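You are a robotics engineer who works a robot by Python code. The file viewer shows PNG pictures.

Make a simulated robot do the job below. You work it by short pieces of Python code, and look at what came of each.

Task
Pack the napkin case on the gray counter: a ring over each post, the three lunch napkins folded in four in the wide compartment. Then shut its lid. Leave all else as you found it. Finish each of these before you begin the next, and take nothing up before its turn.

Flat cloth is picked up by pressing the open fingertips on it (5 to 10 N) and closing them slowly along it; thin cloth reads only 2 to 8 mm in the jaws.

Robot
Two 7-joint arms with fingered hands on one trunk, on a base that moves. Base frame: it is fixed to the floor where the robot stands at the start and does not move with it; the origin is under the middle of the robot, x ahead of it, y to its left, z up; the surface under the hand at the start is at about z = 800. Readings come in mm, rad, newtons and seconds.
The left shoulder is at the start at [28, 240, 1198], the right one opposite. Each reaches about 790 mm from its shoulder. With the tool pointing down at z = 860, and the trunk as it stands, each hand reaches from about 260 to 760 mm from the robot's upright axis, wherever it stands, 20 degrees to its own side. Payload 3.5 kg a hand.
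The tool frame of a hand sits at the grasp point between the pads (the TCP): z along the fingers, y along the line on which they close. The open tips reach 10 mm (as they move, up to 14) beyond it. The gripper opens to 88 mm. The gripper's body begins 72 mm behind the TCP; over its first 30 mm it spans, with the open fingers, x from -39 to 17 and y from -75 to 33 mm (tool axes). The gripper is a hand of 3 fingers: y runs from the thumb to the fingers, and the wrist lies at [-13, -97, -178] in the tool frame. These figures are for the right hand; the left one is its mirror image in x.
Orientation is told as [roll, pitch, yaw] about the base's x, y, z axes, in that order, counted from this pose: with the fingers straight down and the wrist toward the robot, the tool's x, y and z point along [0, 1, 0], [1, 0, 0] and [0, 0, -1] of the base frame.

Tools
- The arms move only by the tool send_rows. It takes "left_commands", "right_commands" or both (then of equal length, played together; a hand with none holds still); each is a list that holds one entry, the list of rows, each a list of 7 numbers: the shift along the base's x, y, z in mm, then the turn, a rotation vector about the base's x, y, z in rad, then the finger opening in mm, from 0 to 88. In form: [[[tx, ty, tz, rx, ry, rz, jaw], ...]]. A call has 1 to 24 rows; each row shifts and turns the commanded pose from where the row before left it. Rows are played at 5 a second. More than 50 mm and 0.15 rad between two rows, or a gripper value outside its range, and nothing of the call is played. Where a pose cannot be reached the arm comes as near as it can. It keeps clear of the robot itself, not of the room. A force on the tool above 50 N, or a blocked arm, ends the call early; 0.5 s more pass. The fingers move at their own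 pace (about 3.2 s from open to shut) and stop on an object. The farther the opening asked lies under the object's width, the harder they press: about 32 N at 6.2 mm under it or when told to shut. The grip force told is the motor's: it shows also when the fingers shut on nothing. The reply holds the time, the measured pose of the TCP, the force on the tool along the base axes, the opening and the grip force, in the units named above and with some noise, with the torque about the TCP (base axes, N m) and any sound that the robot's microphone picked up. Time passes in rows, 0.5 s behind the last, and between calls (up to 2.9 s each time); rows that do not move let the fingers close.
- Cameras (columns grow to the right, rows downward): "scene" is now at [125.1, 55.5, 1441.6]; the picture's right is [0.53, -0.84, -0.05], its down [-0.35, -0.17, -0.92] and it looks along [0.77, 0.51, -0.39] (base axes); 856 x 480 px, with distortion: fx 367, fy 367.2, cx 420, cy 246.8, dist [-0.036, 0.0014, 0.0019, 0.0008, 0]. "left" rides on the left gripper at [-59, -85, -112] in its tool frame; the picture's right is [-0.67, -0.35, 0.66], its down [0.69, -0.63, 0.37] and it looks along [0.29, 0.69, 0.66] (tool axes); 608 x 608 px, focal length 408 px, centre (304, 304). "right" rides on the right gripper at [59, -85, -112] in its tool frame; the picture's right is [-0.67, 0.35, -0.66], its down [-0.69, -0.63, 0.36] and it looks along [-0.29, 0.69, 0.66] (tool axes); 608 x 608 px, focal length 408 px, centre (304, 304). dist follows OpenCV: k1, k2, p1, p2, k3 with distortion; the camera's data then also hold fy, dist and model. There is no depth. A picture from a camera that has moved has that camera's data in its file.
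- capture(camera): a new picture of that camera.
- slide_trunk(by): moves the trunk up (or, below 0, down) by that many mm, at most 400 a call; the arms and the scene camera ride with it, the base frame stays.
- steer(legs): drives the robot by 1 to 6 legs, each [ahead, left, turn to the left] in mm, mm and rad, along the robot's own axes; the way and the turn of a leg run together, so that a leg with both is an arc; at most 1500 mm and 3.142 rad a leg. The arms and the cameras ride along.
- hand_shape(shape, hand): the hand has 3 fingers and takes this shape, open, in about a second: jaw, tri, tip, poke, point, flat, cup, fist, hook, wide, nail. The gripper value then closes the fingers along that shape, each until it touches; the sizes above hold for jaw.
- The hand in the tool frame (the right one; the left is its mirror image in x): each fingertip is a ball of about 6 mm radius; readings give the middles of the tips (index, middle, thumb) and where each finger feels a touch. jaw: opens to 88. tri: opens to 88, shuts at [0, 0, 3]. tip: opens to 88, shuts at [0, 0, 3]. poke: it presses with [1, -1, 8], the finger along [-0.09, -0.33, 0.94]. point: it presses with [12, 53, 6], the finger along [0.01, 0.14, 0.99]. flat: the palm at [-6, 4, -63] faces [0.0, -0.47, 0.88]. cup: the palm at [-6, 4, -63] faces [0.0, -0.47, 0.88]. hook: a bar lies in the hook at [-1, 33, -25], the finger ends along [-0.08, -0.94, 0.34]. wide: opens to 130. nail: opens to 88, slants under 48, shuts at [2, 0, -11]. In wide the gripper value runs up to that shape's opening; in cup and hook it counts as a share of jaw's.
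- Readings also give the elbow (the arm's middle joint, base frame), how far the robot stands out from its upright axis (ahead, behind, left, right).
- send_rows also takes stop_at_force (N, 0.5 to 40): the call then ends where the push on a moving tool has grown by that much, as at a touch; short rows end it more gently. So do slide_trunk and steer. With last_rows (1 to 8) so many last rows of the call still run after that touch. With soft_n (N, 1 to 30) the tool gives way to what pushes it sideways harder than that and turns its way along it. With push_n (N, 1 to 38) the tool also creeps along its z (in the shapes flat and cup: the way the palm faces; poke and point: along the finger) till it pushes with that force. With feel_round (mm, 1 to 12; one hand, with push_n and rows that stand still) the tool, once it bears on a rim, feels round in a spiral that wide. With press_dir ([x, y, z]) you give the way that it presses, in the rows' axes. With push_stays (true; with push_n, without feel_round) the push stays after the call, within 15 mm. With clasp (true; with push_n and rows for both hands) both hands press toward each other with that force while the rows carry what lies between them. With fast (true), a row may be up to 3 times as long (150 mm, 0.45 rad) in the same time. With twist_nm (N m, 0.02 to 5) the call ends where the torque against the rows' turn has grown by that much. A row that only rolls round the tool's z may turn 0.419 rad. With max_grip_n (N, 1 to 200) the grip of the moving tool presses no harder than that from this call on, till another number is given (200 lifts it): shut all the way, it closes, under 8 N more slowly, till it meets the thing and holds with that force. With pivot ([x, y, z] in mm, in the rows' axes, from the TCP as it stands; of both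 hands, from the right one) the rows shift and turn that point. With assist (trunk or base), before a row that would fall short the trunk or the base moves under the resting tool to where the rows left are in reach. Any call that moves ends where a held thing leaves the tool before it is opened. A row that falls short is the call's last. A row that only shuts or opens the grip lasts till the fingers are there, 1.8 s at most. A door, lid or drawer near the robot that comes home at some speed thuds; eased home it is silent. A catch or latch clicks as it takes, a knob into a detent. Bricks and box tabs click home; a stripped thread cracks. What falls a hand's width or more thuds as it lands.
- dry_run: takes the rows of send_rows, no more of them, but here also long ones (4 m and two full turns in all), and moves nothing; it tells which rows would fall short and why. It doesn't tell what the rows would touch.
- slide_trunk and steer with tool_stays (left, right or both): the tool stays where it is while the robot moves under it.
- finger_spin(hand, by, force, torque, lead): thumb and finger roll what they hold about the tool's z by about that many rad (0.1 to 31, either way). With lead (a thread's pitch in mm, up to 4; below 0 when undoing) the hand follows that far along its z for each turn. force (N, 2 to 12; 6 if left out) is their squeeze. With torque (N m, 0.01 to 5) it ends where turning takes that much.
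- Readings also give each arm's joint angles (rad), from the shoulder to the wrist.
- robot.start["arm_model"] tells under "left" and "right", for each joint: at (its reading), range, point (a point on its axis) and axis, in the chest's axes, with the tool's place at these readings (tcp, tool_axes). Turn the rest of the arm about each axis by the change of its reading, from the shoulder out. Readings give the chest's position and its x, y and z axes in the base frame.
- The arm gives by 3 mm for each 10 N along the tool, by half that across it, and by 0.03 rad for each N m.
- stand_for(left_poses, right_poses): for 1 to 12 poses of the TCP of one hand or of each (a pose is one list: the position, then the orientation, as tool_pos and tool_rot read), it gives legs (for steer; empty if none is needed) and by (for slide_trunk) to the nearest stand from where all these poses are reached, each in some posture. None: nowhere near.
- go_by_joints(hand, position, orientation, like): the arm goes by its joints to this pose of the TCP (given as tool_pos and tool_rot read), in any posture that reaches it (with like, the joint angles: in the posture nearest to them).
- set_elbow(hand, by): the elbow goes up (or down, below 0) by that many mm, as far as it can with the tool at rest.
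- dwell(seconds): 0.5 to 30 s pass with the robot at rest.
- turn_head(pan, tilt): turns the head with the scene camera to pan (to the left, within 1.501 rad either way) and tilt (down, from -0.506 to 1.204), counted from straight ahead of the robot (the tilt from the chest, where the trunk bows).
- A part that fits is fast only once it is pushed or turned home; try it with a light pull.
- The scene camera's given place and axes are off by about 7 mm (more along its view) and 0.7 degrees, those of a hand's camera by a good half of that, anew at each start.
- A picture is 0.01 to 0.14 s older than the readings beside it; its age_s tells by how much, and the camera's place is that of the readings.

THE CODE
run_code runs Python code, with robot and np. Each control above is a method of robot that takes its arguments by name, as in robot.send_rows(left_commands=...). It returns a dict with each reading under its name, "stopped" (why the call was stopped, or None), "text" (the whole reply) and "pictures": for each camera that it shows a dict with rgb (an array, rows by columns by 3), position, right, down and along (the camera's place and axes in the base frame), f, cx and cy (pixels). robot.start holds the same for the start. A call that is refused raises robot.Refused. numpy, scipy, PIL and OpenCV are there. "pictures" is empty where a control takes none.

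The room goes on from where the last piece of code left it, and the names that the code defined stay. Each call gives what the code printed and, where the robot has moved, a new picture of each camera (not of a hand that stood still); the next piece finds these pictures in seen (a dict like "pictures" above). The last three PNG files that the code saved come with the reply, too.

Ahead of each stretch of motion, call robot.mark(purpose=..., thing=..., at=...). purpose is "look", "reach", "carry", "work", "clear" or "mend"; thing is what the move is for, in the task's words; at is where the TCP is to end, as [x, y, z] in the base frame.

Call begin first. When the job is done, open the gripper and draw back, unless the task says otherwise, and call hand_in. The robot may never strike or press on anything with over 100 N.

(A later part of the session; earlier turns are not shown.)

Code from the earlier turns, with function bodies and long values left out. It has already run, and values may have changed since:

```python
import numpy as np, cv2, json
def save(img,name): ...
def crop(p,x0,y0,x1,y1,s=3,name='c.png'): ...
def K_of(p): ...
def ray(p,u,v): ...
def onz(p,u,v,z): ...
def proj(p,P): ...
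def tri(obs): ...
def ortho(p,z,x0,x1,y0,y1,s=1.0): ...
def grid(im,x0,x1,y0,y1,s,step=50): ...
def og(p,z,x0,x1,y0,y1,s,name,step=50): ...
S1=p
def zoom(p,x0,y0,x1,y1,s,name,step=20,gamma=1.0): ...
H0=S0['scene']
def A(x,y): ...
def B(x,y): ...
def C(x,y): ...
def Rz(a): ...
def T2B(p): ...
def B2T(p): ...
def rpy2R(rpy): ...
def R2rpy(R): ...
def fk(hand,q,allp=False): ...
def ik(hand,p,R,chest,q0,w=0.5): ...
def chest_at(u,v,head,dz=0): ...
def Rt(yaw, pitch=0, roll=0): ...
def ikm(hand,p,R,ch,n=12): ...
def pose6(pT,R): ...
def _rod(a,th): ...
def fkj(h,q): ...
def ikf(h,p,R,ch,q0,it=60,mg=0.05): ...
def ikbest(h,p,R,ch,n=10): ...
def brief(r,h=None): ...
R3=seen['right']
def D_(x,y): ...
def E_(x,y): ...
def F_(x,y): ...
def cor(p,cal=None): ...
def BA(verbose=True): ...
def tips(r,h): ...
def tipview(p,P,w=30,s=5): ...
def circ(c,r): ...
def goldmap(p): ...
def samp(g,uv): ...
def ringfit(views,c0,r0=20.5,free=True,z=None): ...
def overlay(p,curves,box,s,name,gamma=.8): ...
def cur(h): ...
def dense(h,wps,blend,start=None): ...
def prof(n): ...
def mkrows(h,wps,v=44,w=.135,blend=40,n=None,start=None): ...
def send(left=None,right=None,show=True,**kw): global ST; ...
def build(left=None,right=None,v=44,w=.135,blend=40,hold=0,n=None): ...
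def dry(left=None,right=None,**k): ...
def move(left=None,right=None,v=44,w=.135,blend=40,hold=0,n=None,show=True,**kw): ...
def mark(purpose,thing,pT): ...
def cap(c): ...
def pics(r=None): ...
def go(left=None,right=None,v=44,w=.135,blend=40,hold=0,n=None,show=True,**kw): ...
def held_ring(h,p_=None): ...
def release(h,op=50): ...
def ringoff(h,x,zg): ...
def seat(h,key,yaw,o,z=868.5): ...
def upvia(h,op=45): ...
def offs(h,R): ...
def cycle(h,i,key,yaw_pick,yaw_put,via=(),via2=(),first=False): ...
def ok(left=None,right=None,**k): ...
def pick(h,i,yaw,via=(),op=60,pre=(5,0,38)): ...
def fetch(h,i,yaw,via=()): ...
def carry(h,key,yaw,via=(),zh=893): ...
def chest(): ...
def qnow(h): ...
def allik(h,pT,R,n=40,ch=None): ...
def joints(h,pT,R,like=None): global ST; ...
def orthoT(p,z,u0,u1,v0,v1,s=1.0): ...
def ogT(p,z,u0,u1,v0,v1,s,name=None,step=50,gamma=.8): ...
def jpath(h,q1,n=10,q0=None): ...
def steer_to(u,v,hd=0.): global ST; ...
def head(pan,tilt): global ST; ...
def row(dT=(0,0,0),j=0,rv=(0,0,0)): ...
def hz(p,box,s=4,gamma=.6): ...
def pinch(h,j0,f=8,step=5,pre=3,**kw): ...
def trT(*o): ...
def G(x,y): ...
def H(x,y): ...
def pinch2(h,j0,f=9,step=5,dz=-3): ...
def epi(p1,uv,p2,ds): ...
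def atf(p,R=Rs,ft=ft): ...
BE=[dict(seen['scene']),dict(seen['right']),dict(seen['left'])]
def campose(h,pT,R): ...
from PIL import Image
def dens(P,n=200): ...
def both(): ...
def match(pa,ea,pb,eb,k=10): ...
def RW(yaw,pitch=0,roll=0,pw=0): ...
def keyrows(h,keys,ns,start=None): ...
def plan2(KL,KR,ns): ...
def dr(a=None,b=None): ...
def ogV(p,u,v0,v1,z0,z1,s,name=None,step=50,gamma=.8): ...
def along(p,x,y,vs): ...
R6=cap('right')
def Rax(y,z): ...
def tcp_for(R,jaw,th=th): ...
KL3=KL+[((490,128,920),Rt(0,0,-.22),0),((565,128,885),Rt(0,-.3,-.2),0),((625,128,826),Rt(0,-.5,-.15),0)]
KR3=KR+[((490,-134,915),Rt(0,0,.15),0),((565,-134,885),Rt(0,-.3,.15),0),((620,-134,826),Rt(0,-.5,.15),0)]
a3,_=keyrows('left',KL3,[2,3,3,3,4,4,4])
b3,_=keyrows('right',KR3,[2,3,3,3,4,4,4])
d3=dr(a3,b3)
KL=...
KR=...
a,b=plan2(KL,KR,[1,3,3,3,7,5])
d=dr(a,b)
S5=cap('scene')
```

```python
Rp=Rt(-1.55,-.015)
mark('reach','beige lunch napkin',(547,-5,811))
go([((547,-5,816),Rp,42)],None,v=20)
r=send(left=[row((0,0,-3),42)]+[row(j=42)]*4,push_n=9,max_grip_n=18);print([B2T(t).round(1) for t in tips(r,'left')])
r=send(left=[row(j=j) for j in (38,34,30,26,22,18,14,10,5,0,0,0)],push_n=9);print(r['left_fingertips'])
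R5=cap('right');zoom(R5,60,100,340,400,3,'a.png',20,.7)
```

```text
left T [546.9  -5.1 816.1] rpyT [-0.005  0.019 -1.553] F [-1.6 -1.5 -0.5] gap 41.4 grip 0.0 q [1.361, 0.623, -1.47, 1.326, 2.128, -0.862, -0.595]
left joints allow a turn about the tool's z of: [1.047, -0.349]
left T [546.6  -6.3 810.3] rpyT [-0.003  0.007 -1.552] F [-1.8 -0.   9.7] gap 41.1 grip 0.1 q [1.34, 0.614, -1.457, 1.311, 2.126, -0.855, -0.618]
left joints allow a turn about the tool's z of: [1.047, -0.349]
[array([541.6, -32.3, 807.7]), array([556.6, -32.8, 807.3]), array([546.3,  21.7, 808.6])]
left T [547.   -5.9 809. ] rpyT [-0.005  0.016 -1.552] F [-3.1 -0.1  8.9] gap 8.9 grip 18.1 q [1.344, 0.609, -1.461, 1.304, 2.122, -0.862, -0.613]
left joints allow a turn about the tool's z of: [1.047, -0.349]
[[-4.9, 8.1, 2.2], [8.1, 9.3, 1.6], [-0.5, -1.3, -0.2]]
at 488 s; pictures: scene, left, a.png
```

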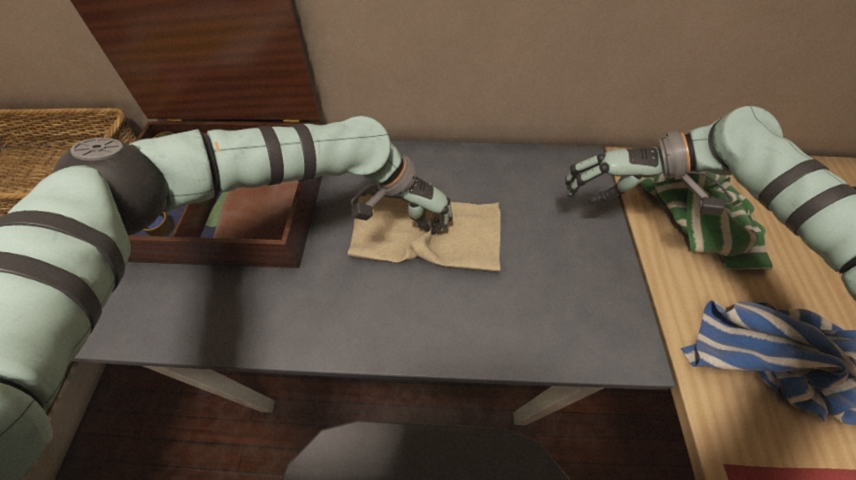

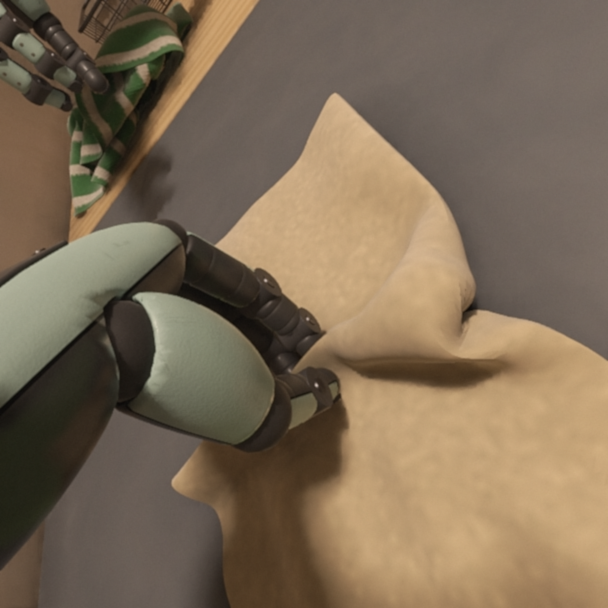

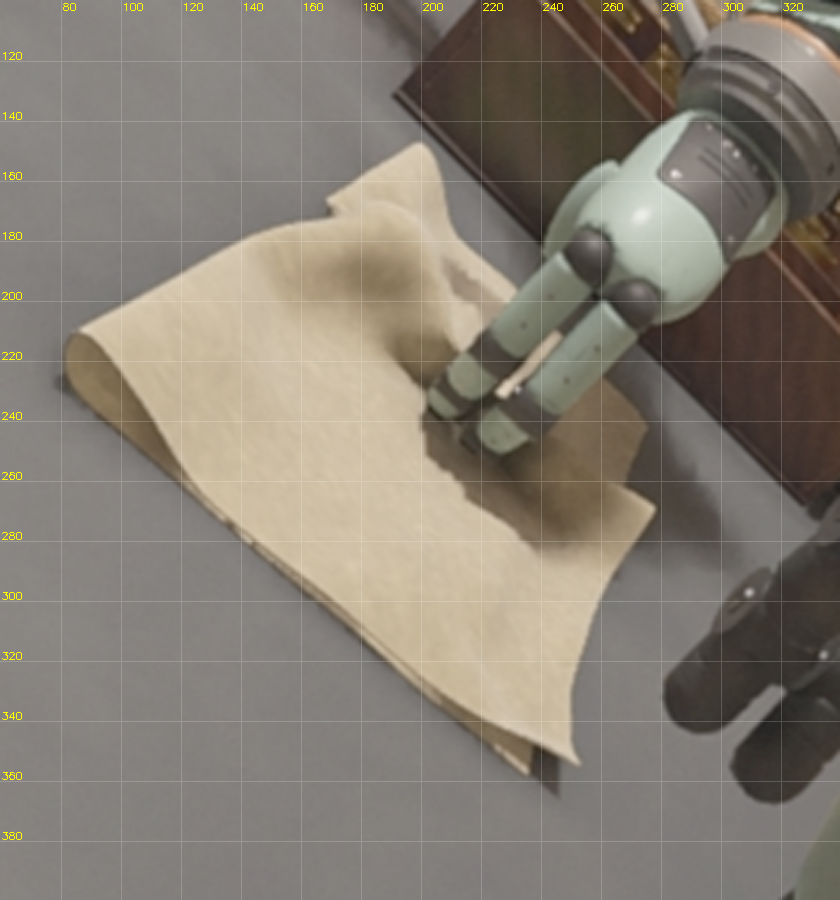

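```python
KL=[((547,-5,860),Rt(-1.55,0),0),((540,0,930),Rt(-1.52,0),0),((520,20,978),Rt(-1.4,0),0)]
a,_=keyrows('left',KL,[5,5,4]);d=dr(a);print(d)
mark('carry','beige lunch napkin',(655,308,842))
r=send(a+[row(j=0)]*2);print(r['stopped'],r['left_fingertips'])
S5=cap('scene');R5=cap('right');zoom(S5,340,130,480,290,6,'a.png',20,.8);zoom(R5,100,40,400,320,3,'b.png',20,.7)
```

```text
OK
left T [520.3  20.8 973.4] rpyT [-0.002  0.003 -1.403] F [-1.8 -0.3 -2.2] gap 7.8 grip 17.8 q [1.634, 0.948, -1.461, 1.759, 2.122, -0.895, -0.141]
left joints allow a turn about the tool's z of: [1.396, -2.618]
None [[-5.5, 8.8, 1.8], [8.7, 9.2, 2.7], [-0.5, -1.0, 0.2]]
at 492 s; pictures: scene, left, a.png, b.png
```

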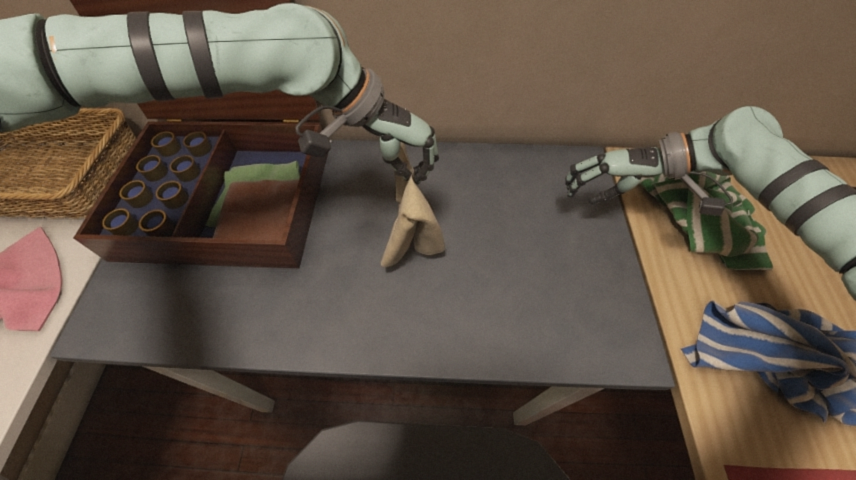

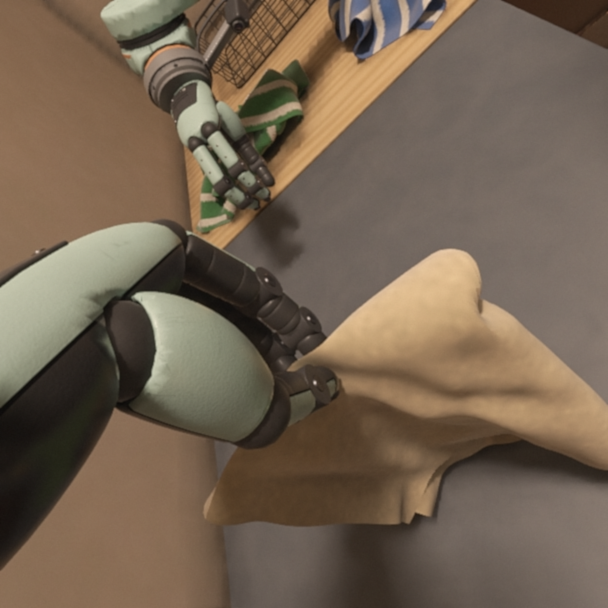

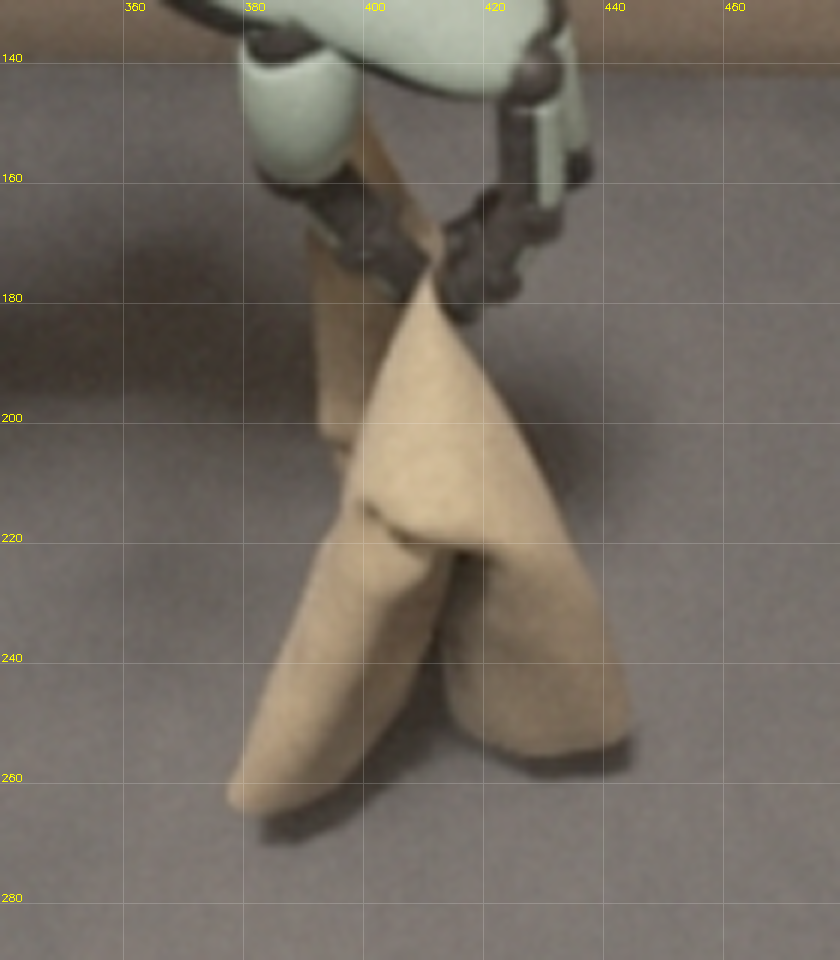

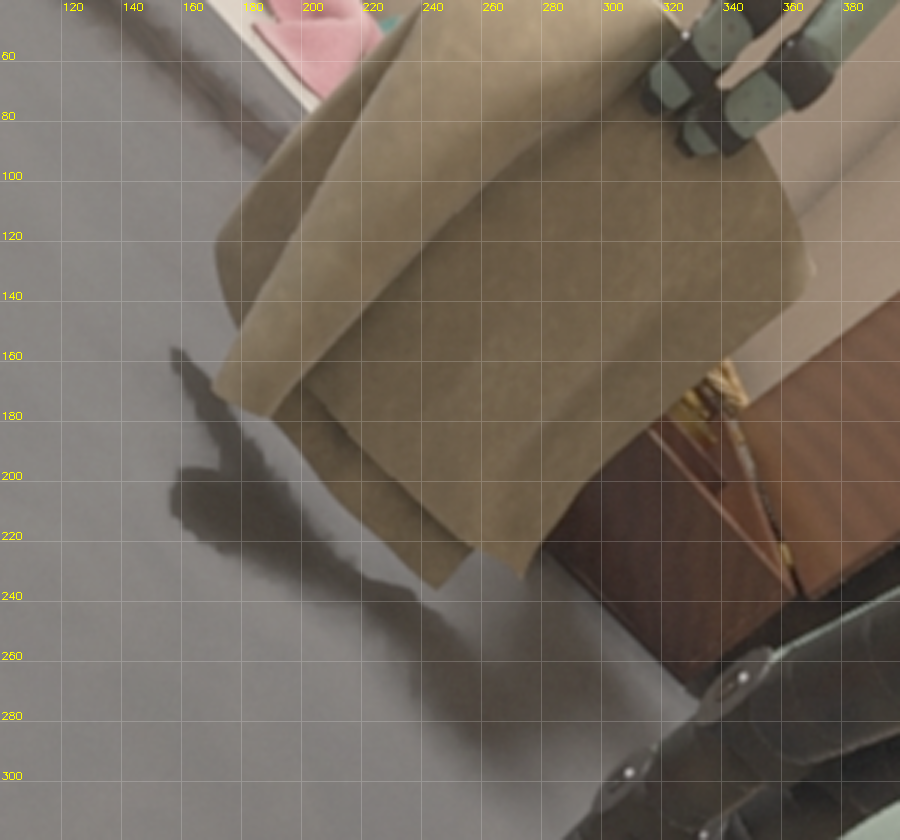

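```python
KL=[((425,130,982),Rt(-.8,-.1),0),((402,285,980),Rt(-.15,-.2),0),((440,312,952),Rt(0,-.25),0),((490,312,922),Rt(0,-.42),0),((535,312,908),Rt(0,-.55),0)]
KL2=KL+[((585,312,892),Rt(0,-.5),0),((620,312,868),Rt(0,-.42),0),((660,312,845),Rt(0,-.33),0)]
a2,_=keyrows('left',KL2,[5,6,2,2,2,2,2,2]);print(dr(a2))
a,_=keyrows('left',KL,[6,7,3,4,4]);d=dr(a);print(d)
A=np.array(a);print(np.linalg.norm(A[:,:3],axis=1).max(),np.linalg.norm(A[:,3:6],axis=1).max())
```

```text
OK
OK
27.19545601916459 0.10169860307588426
at 494 s; pictures: scene
```

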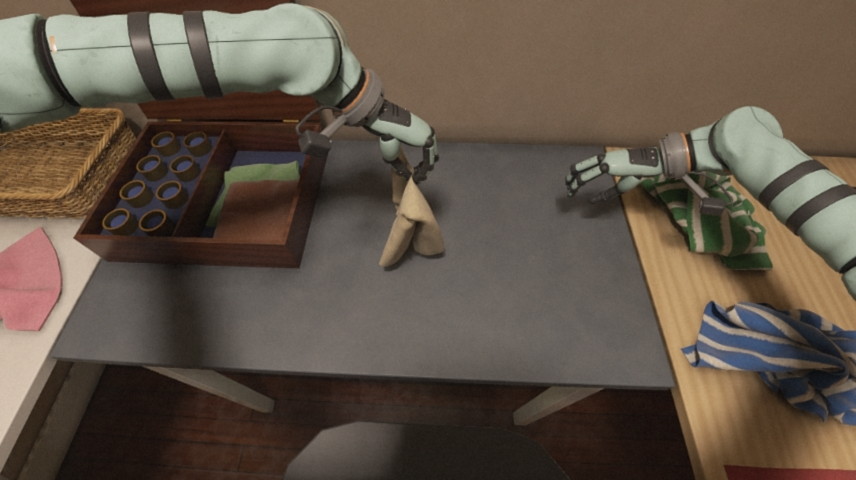

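```python
r=send(a);print(r['stopped'],r['left_fingertips'])
S5=cap('scene');zoom(S5,150,140,340,310,5,'a.png',20,.8)
```

```text
left T [534.8 312.5 908.2] rpyT [0.004 0.552 0.002] F [-1.9 -0.3 -1.8] gap 7.4 grip 17.7 q [1.66, 1.286, -1.815, 1.587, 2.089, -1.234, 0.92]
left joints allow a turn about the tool's z of: [1.396, -1.745]
None [[-5.9, 7.9, 2.2], [8.7, 9.2, 2.7], [-0.5, -1.0, 0.2]]
at 499 s; pictures: scene, left, a.png
```

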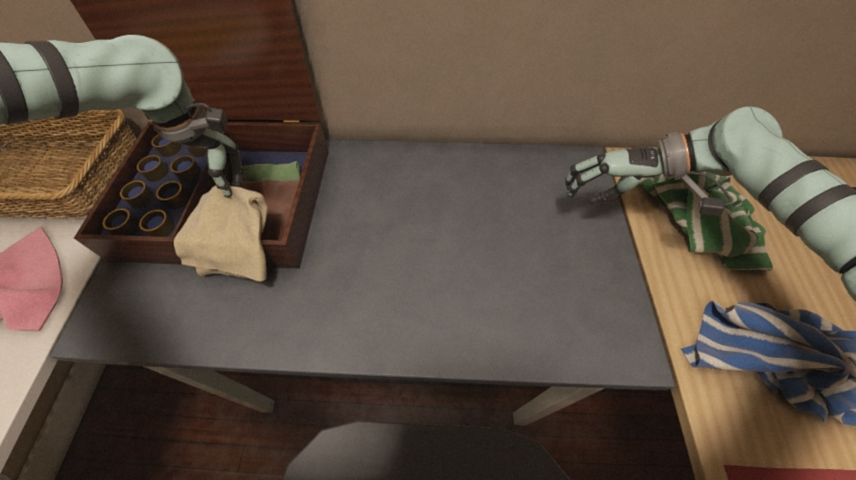

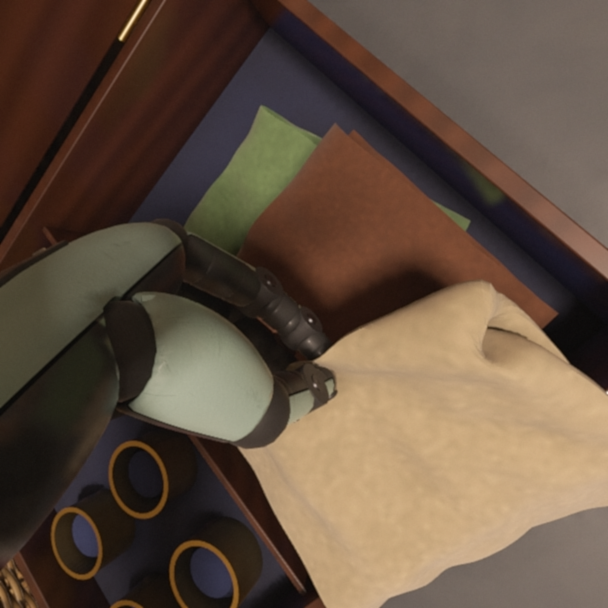

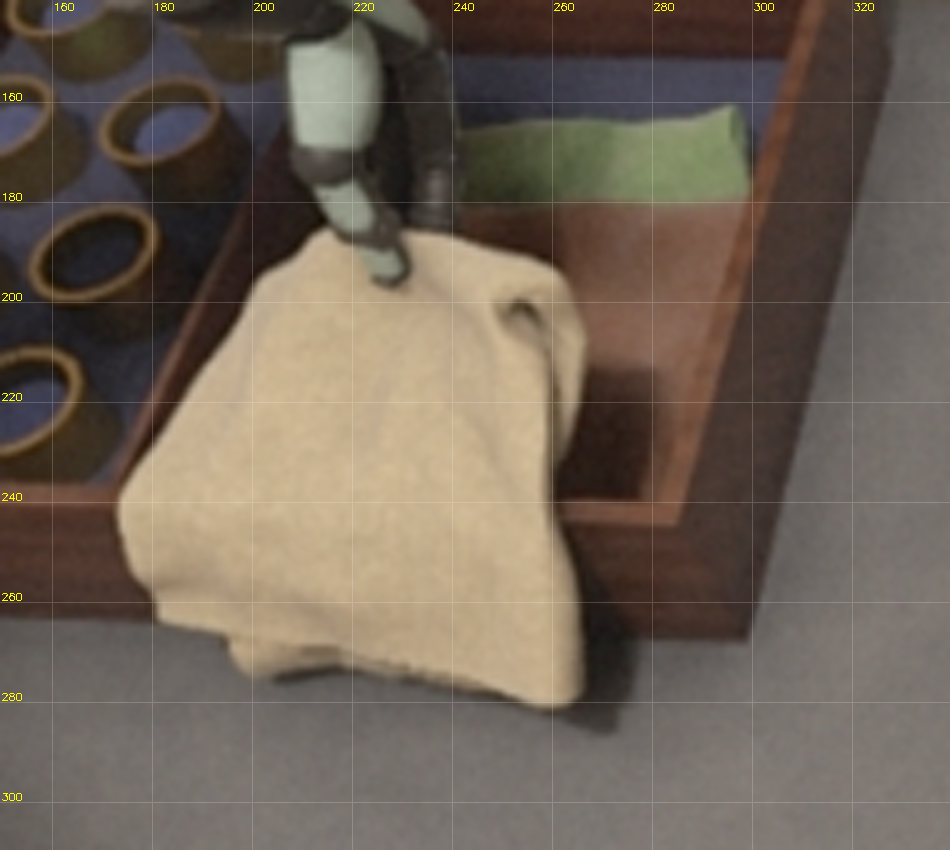

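```python
L5=cap('left')
for nm,x,y,z in [('L rim',173.5,241,882),('R rim',260,243,892),('L crease',202,195,895),('R crease',262,196,895),('R lower',266.5,208,880)]: print(nm,B2T(onz(cor(S5),x,y,z)).round())
print(trT((S5,262,196),(L5,490,284)))
print(B2T(onz(cor(L5),243,450,897)).round(),B2T(onz(cor(L5),325,604,882)).round())
ogT(S5,885,380,620,200,440,4,'a.png',20);
R5=cap('right');Image.fromarray(R5['rgb']).save('r.png')
for x,y in [(334,125),(557,315)]: print('brown',B2T(onz(cor(L5),x,y,822)).round())
```

```text
L rim [456. 387. 882.]
R rim [452. 243. 892.]
L crease [537. 364. 895.]
R crease [539. 264. 895.]
R lower [526. 258. 880.]
(array([519.5, 248.6, 919.1]), [0.2, 1.2])
[535. 364. 897.] [464. 388. 882.]
brown [642. 240. 822.]
brown [488. 233. 822.]
at 500 s; pictures: a.png, r.png
```

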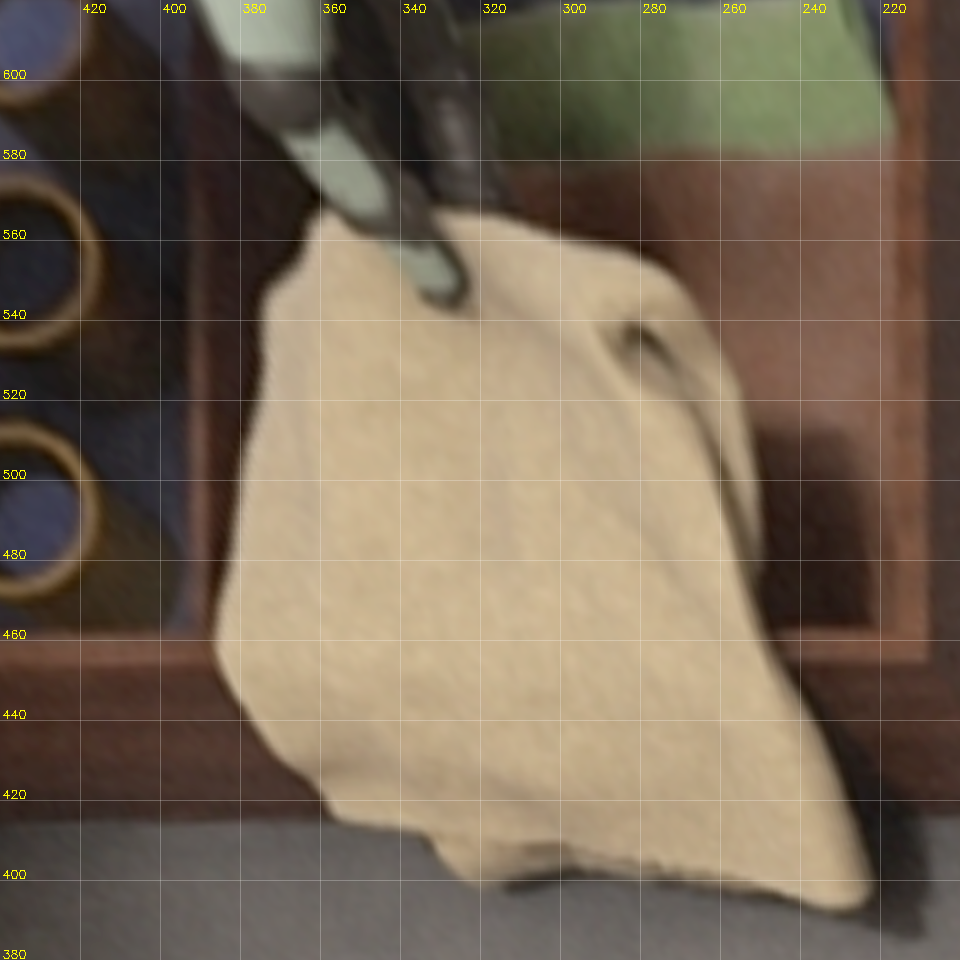

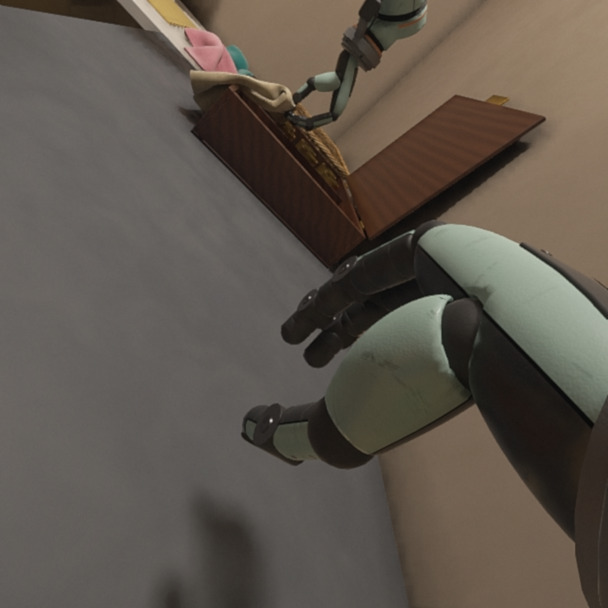

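```python
KL=[((585,312,897),Rt(0,-.5),0),((625,311,874),Rt(0,-.4),0),((655,310,848),Rt(0,-.3),0)]
a,_=keyrows('left',KL,[4,4,5]);d=dr(a);print(d)
r=send(a+[row(j=0)]*2,stop_at_force=9);print(r['stopped'],r['left_fingertips'])
S5=cap('scene');zoom(S5,180,110,340,270,6,'a.png',20,.8)
```

```text
OK
left T [655.  309.2 847.3] rpyT [ 0.004  0.3   -0.002] F [-3.2  0.2 -0.2] gap 7.4 grip 17.9 q [1.499, 0.99, -1.744, 1.105, 1.939, -0.93, 0.695]
left joints allow a turn about the tool's z of: [0.698, -1.396]
None [[-5.9, 7.9, 2.2], [8.7, 9.2, 2.7], [-0.5, -1.0, 0.2]]
at 506 s; pictures: scene, left, a.png
```

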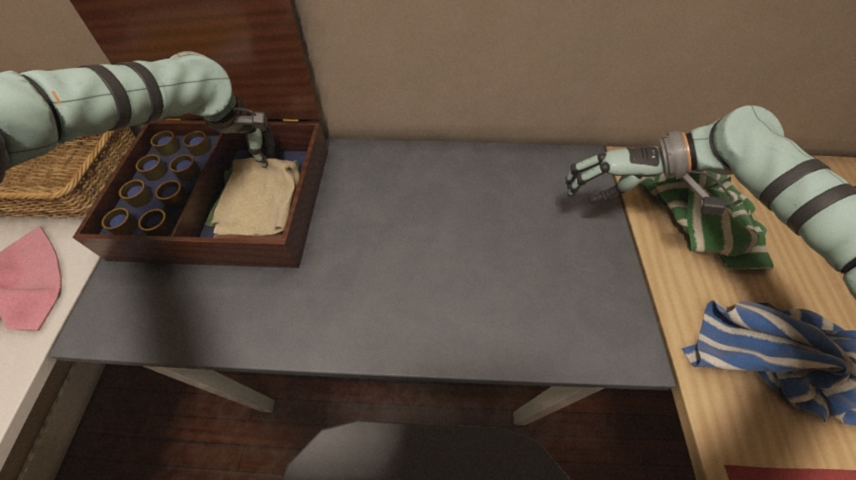

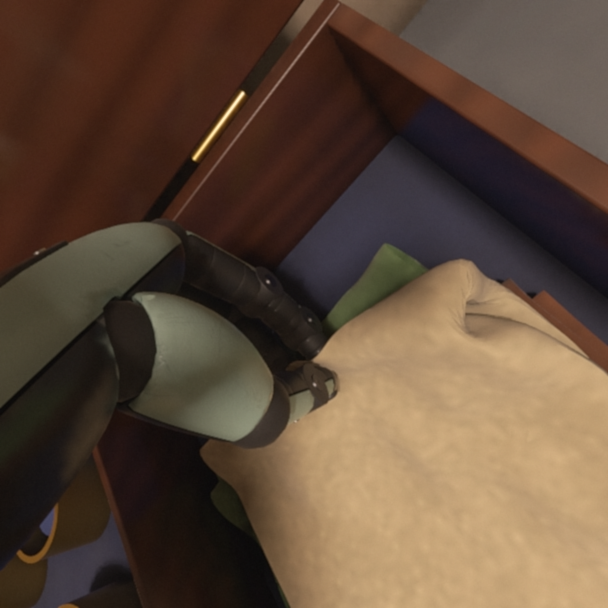

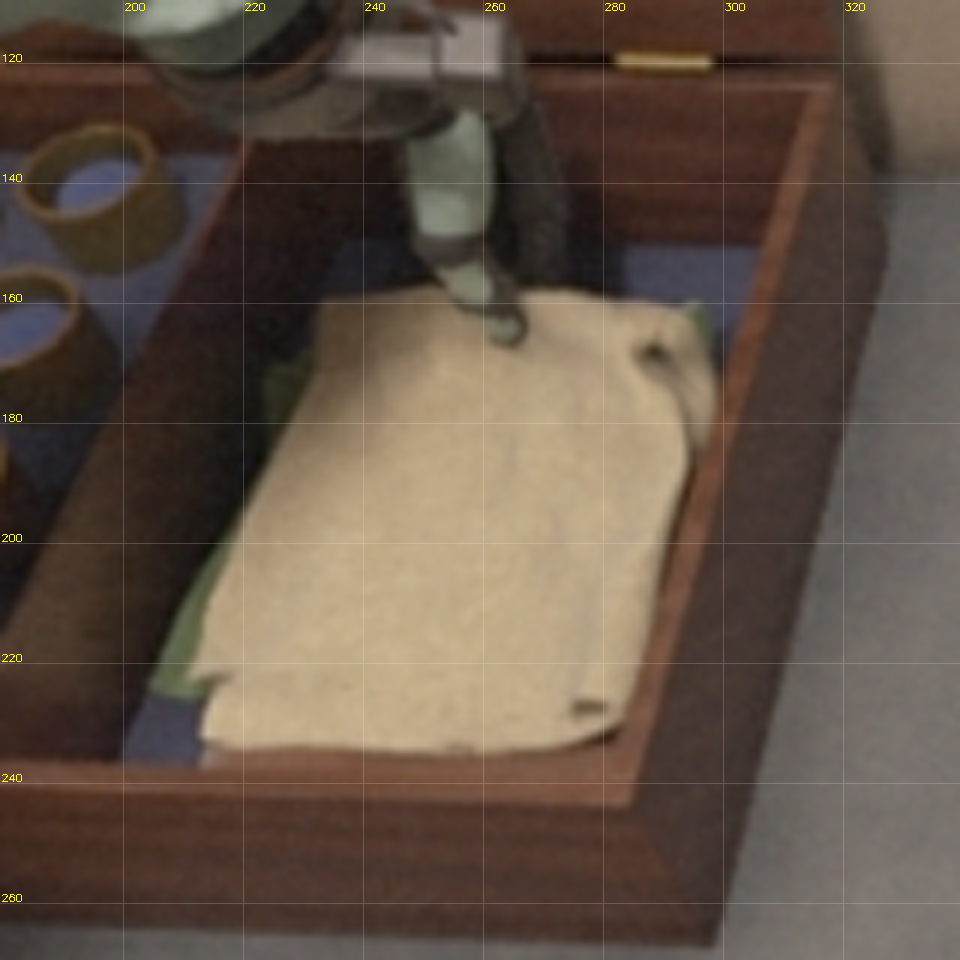

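```python
KL=[((656,309,845),Rt(0,-.27),22),((657,309,846),Rt(0,-.2),24),((660,309,885),Rt(0,-.12),24),((625,325,975),Rt(0,.0),30)]
a,_=keyrows('left',KL,[2,3,4,4]);d=dr(a);print(d)
mark('clear','beige lunch napkin',(625,325,975))
r=send(a,stop_at_force=None) if False else send(a);print(r['stopped'])
S5=cap('scene');zoom(S5,180,110,340,270,6,'a.png',20,.8)
```

```text
OK
left T [624.7 324.9 975.8] rpyT [-0.002 -0.005  0.005] F [-1.5  2.3 -3. ] gap 28.5 grip 0.1 q [1.758, 1.401, -1.826, 1.681, 1.532, -0.806, 1.073]
left joints allow a turn about the tool's z of: [1.745, -2.094]
None
at 509 s; pictures: scene, left, a.png
```

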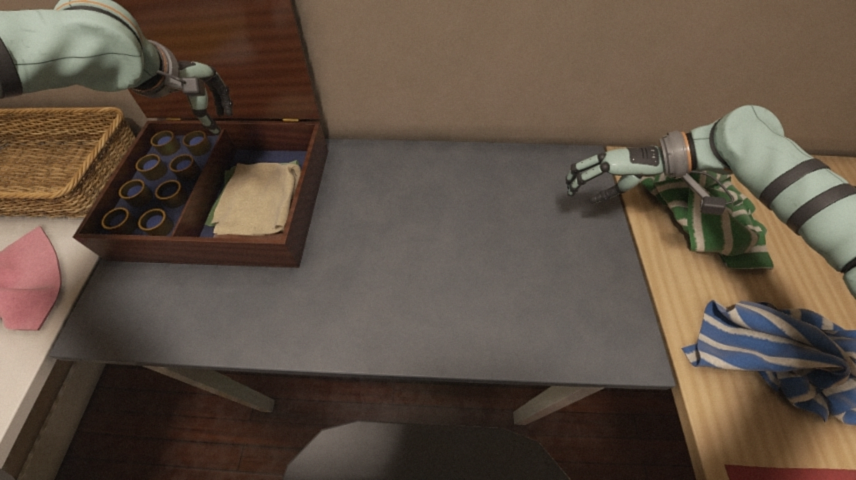

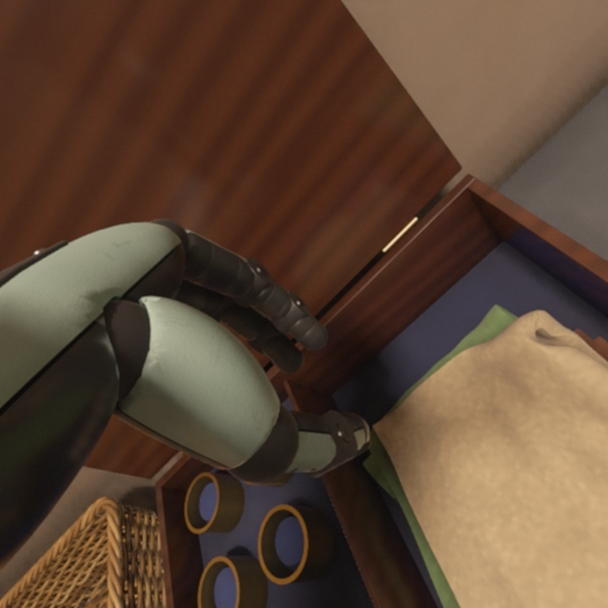

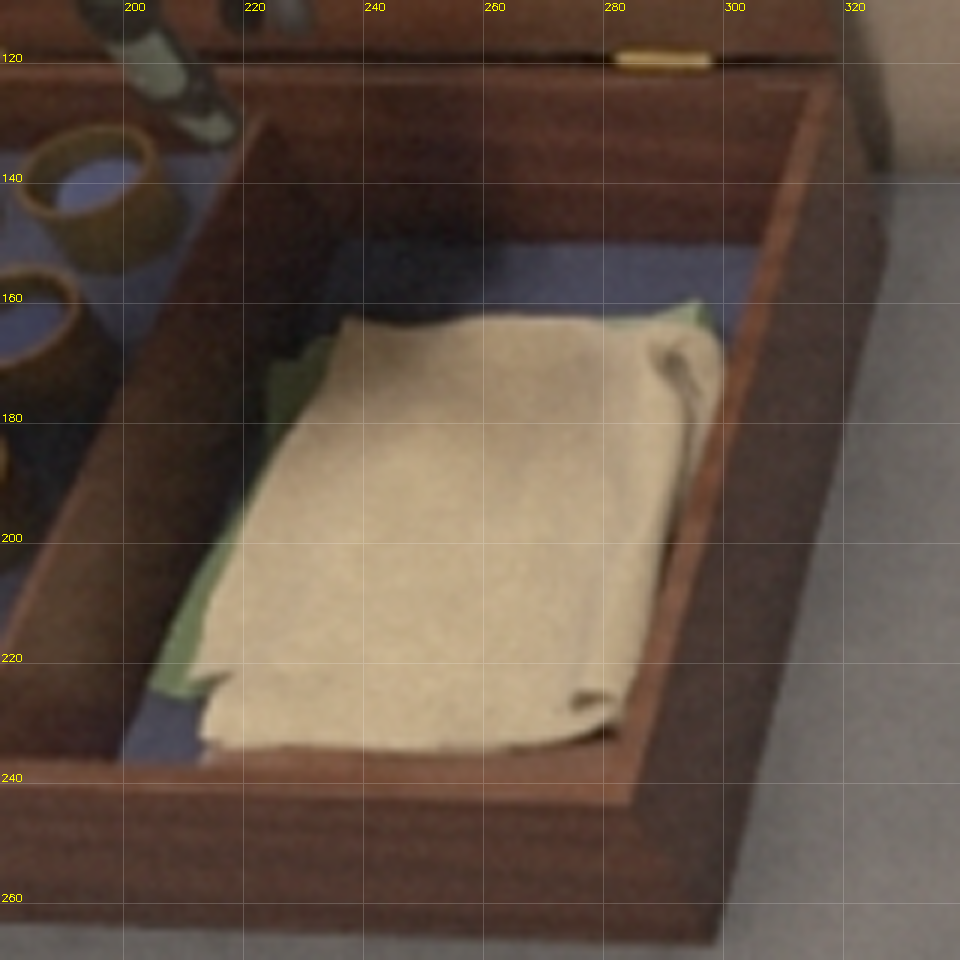

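```python
L5=cap('left');R5=cap('right')
ogT(S5,832,450,750,200,580,2.6,'a.png',20);
print('crease L',trT((S5,237,163),(L5,374,426)),'crease R',trT((S5,296,165),(L5,541,311)))
for nm,x,y in [('top L',211.5,222.5),('low L',213.5,233),('tail mid',255,235),('top R',281,225),('low R',283,230),('crease mid',265,162)]: print(nm,B2T(onz(cor(S5),x,y,830)).round())
zoom(L5,360,280,608,608,3,'b.png',20,.8)
zoom(R5,170,60,570,300,2,'c.png',20,.8)
```

```text
crease L (array([672.6, 377.1, 827.3]), [0.3, 0.7]) crease R (array([650.6, 245.9, 849.1]), [0.5, 1.6])
top L [526. 376. 830.]
low L [505. 364. 830.]
tail mid [503. 290. 830.]
top R [526. 250. 830.]
low R [516. 244. 830.]
crease mid [674. 320. 830.]
at 509 s; pictures: a.png, b.png, c.png
```

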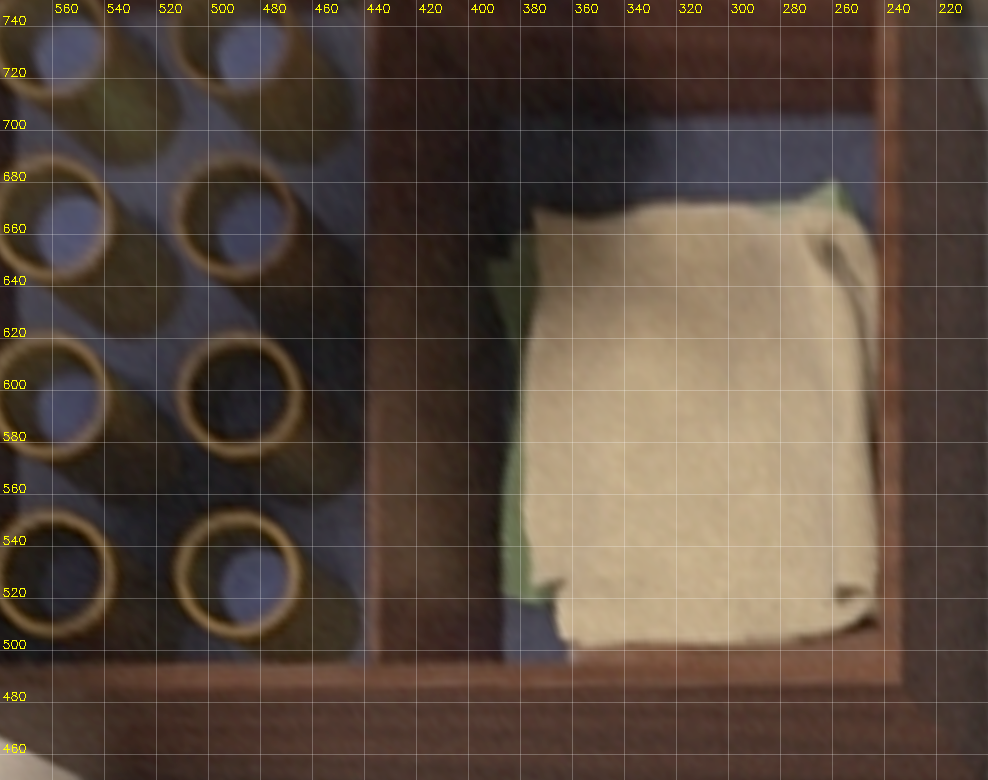

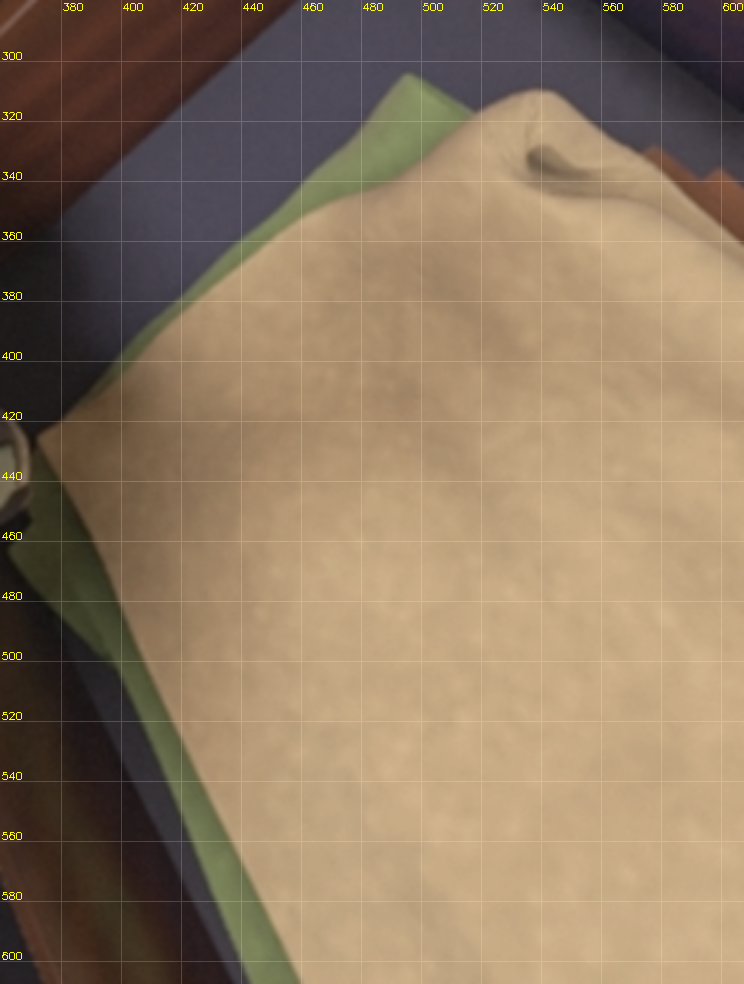

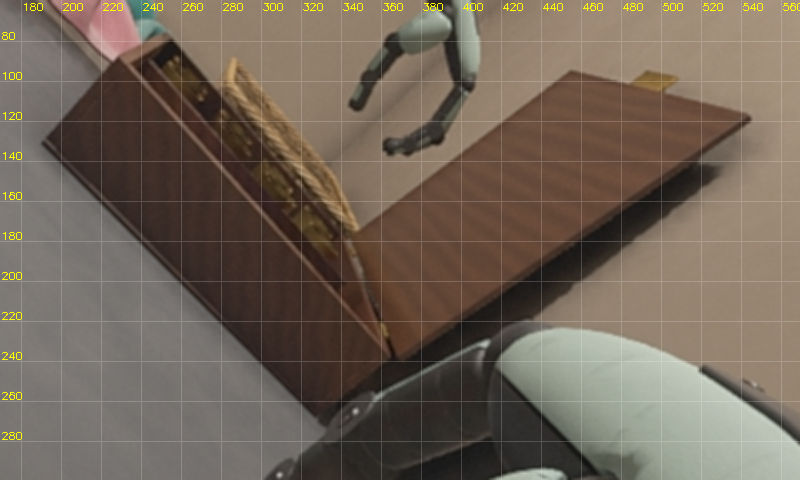

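```python
zoom(R5,440,80,560,140,9,'a.png',10,.7);zoom(R6,185,0,265,120,8,'b.png',10,.7);zoom(BE[3],430,15,545,105,9,'c.png',10,.7)
print([B2T(p['position']).round() for p in (R5,R6,BE[3],R3,H0,S1)])
```

```text
[array([ 496., -369.,  961.]), array([ 579., -184., 1046.]), array([ 396., -379., 1008.]), array([ 400.,  392., 1275.]), array([ 137.,    7., 1442.]), array([ 117.,  -17., 1393.])]
at 509 s; pictures: a.png, b.png, c.png
```

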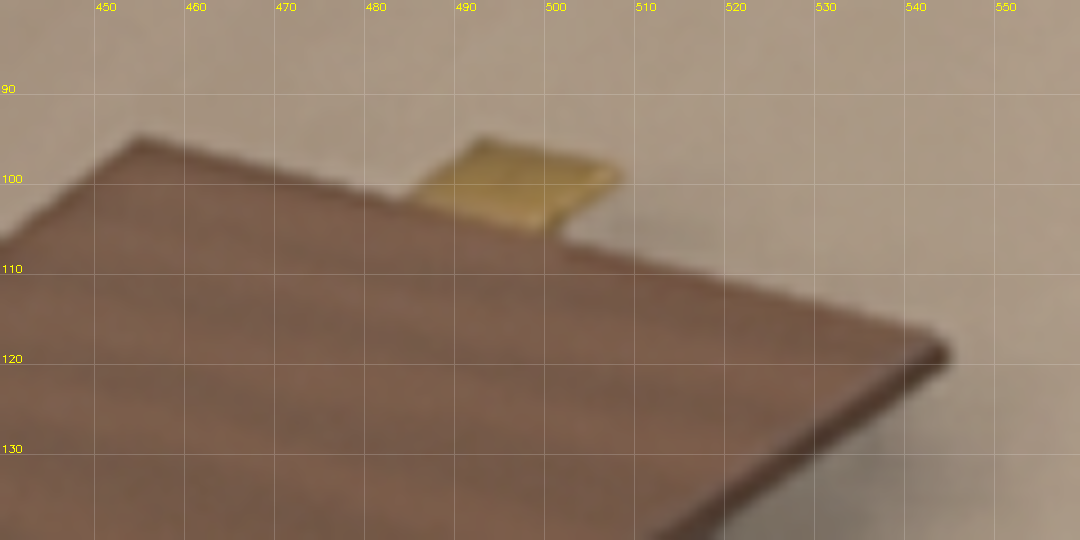

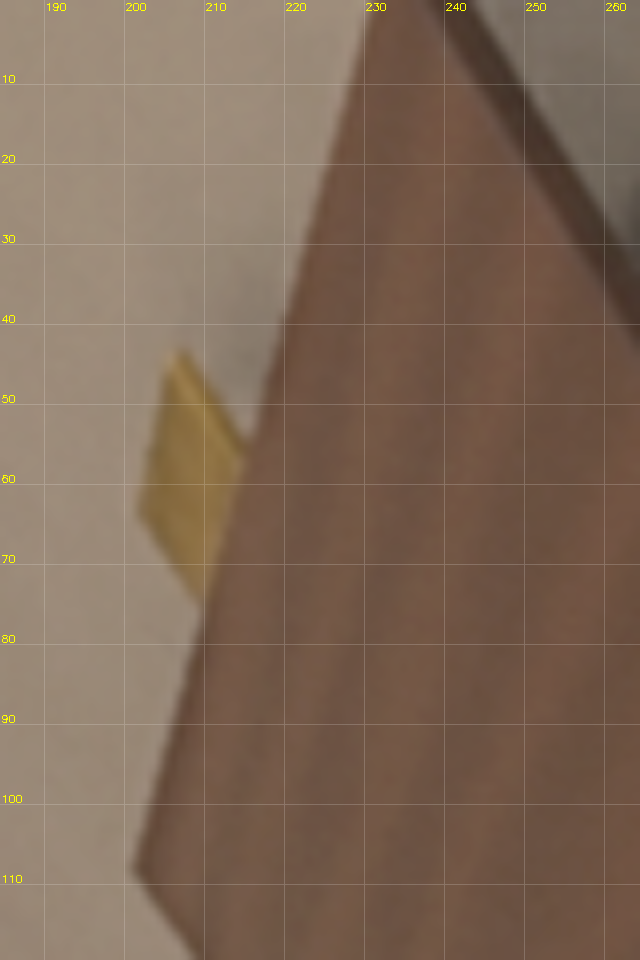

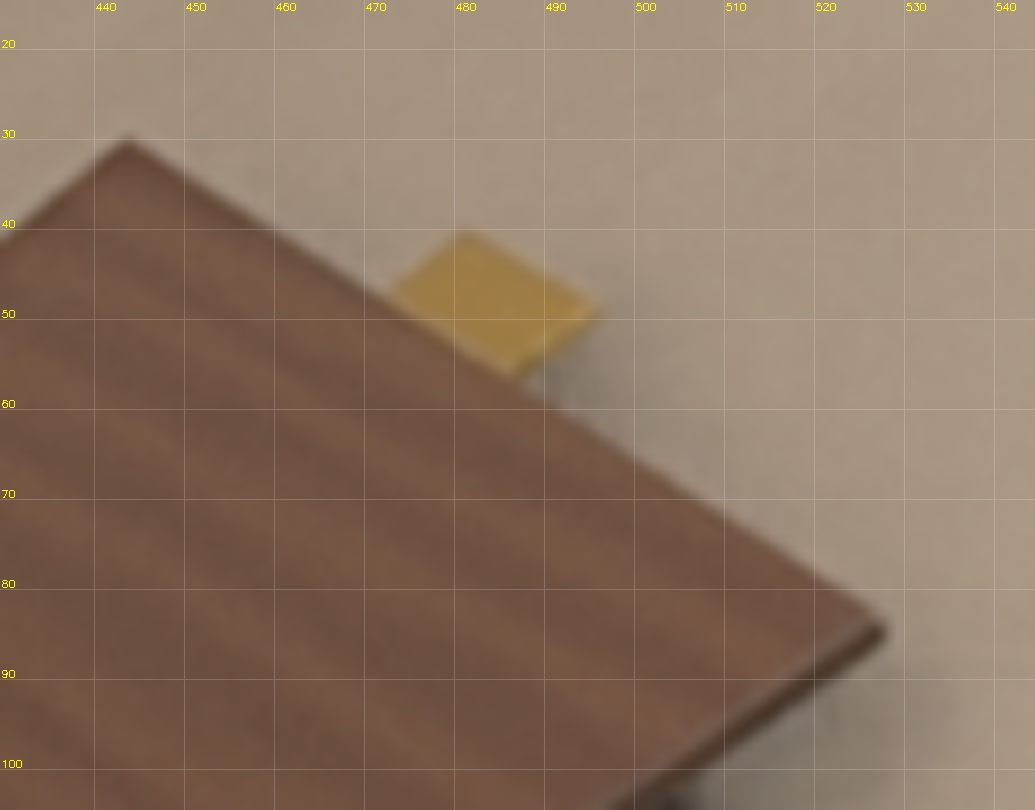

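```python
B3=BE[3]
print('tab top L',trT((R5,493,94.7),(R6,201.3,63.5),(B3,481,40)))
print('tab top R',trT((R5,507.5,97.7),(R6,205.3,43.3),(B3,495,48)))
print('tab base L',trT((R5,484,102),(R6,209.7,76),(B3,472,47.5)))
print('lid top L',trT((R5,455,94.3),(R6,200.8,108.3),(B3,443.7,29.5)))
print('lid top R front',trT((R5,543,116.3),(B3,526,82.5)),'back',trT((R5,545.5,120),(B3,528.5,85.5)))
for p,n in ((R3,'a.png'),(H0,'b.png')): Image.fromarray(p['rgb']).save(n)
print(np.round(proj(cor(R3),T2B(np.array([765,388,1170.])))),np.round(proj(cor(H0),T2B(np.array([765,388,1170.])))))
```

```text
tab top L (array([ 768.1,  416.2, 1178.2]), [0.4, 0.4, 0.1])
tab top R (array([ 770.7,  363.8, 1179.6]), [0.1, 0.6, 0.4])
tab base L (array([ 766.2,  413.8, 1160.3]), [0.6, 0.8, 0.3])
lid top L (array([ 764.4,  560.5, 1160.3]), [0.2, 0.5, 0.4])
lid top R front (array([ 767.6,  214.9, 1159.5]), [0.2, 0.2]) back (array([ 775.7,  217.6, 1161.1]), [0.0, 0.0])
[[395.  84.]] [[304. 241.]]
at 509 s; pictures: a.png, b.png
```

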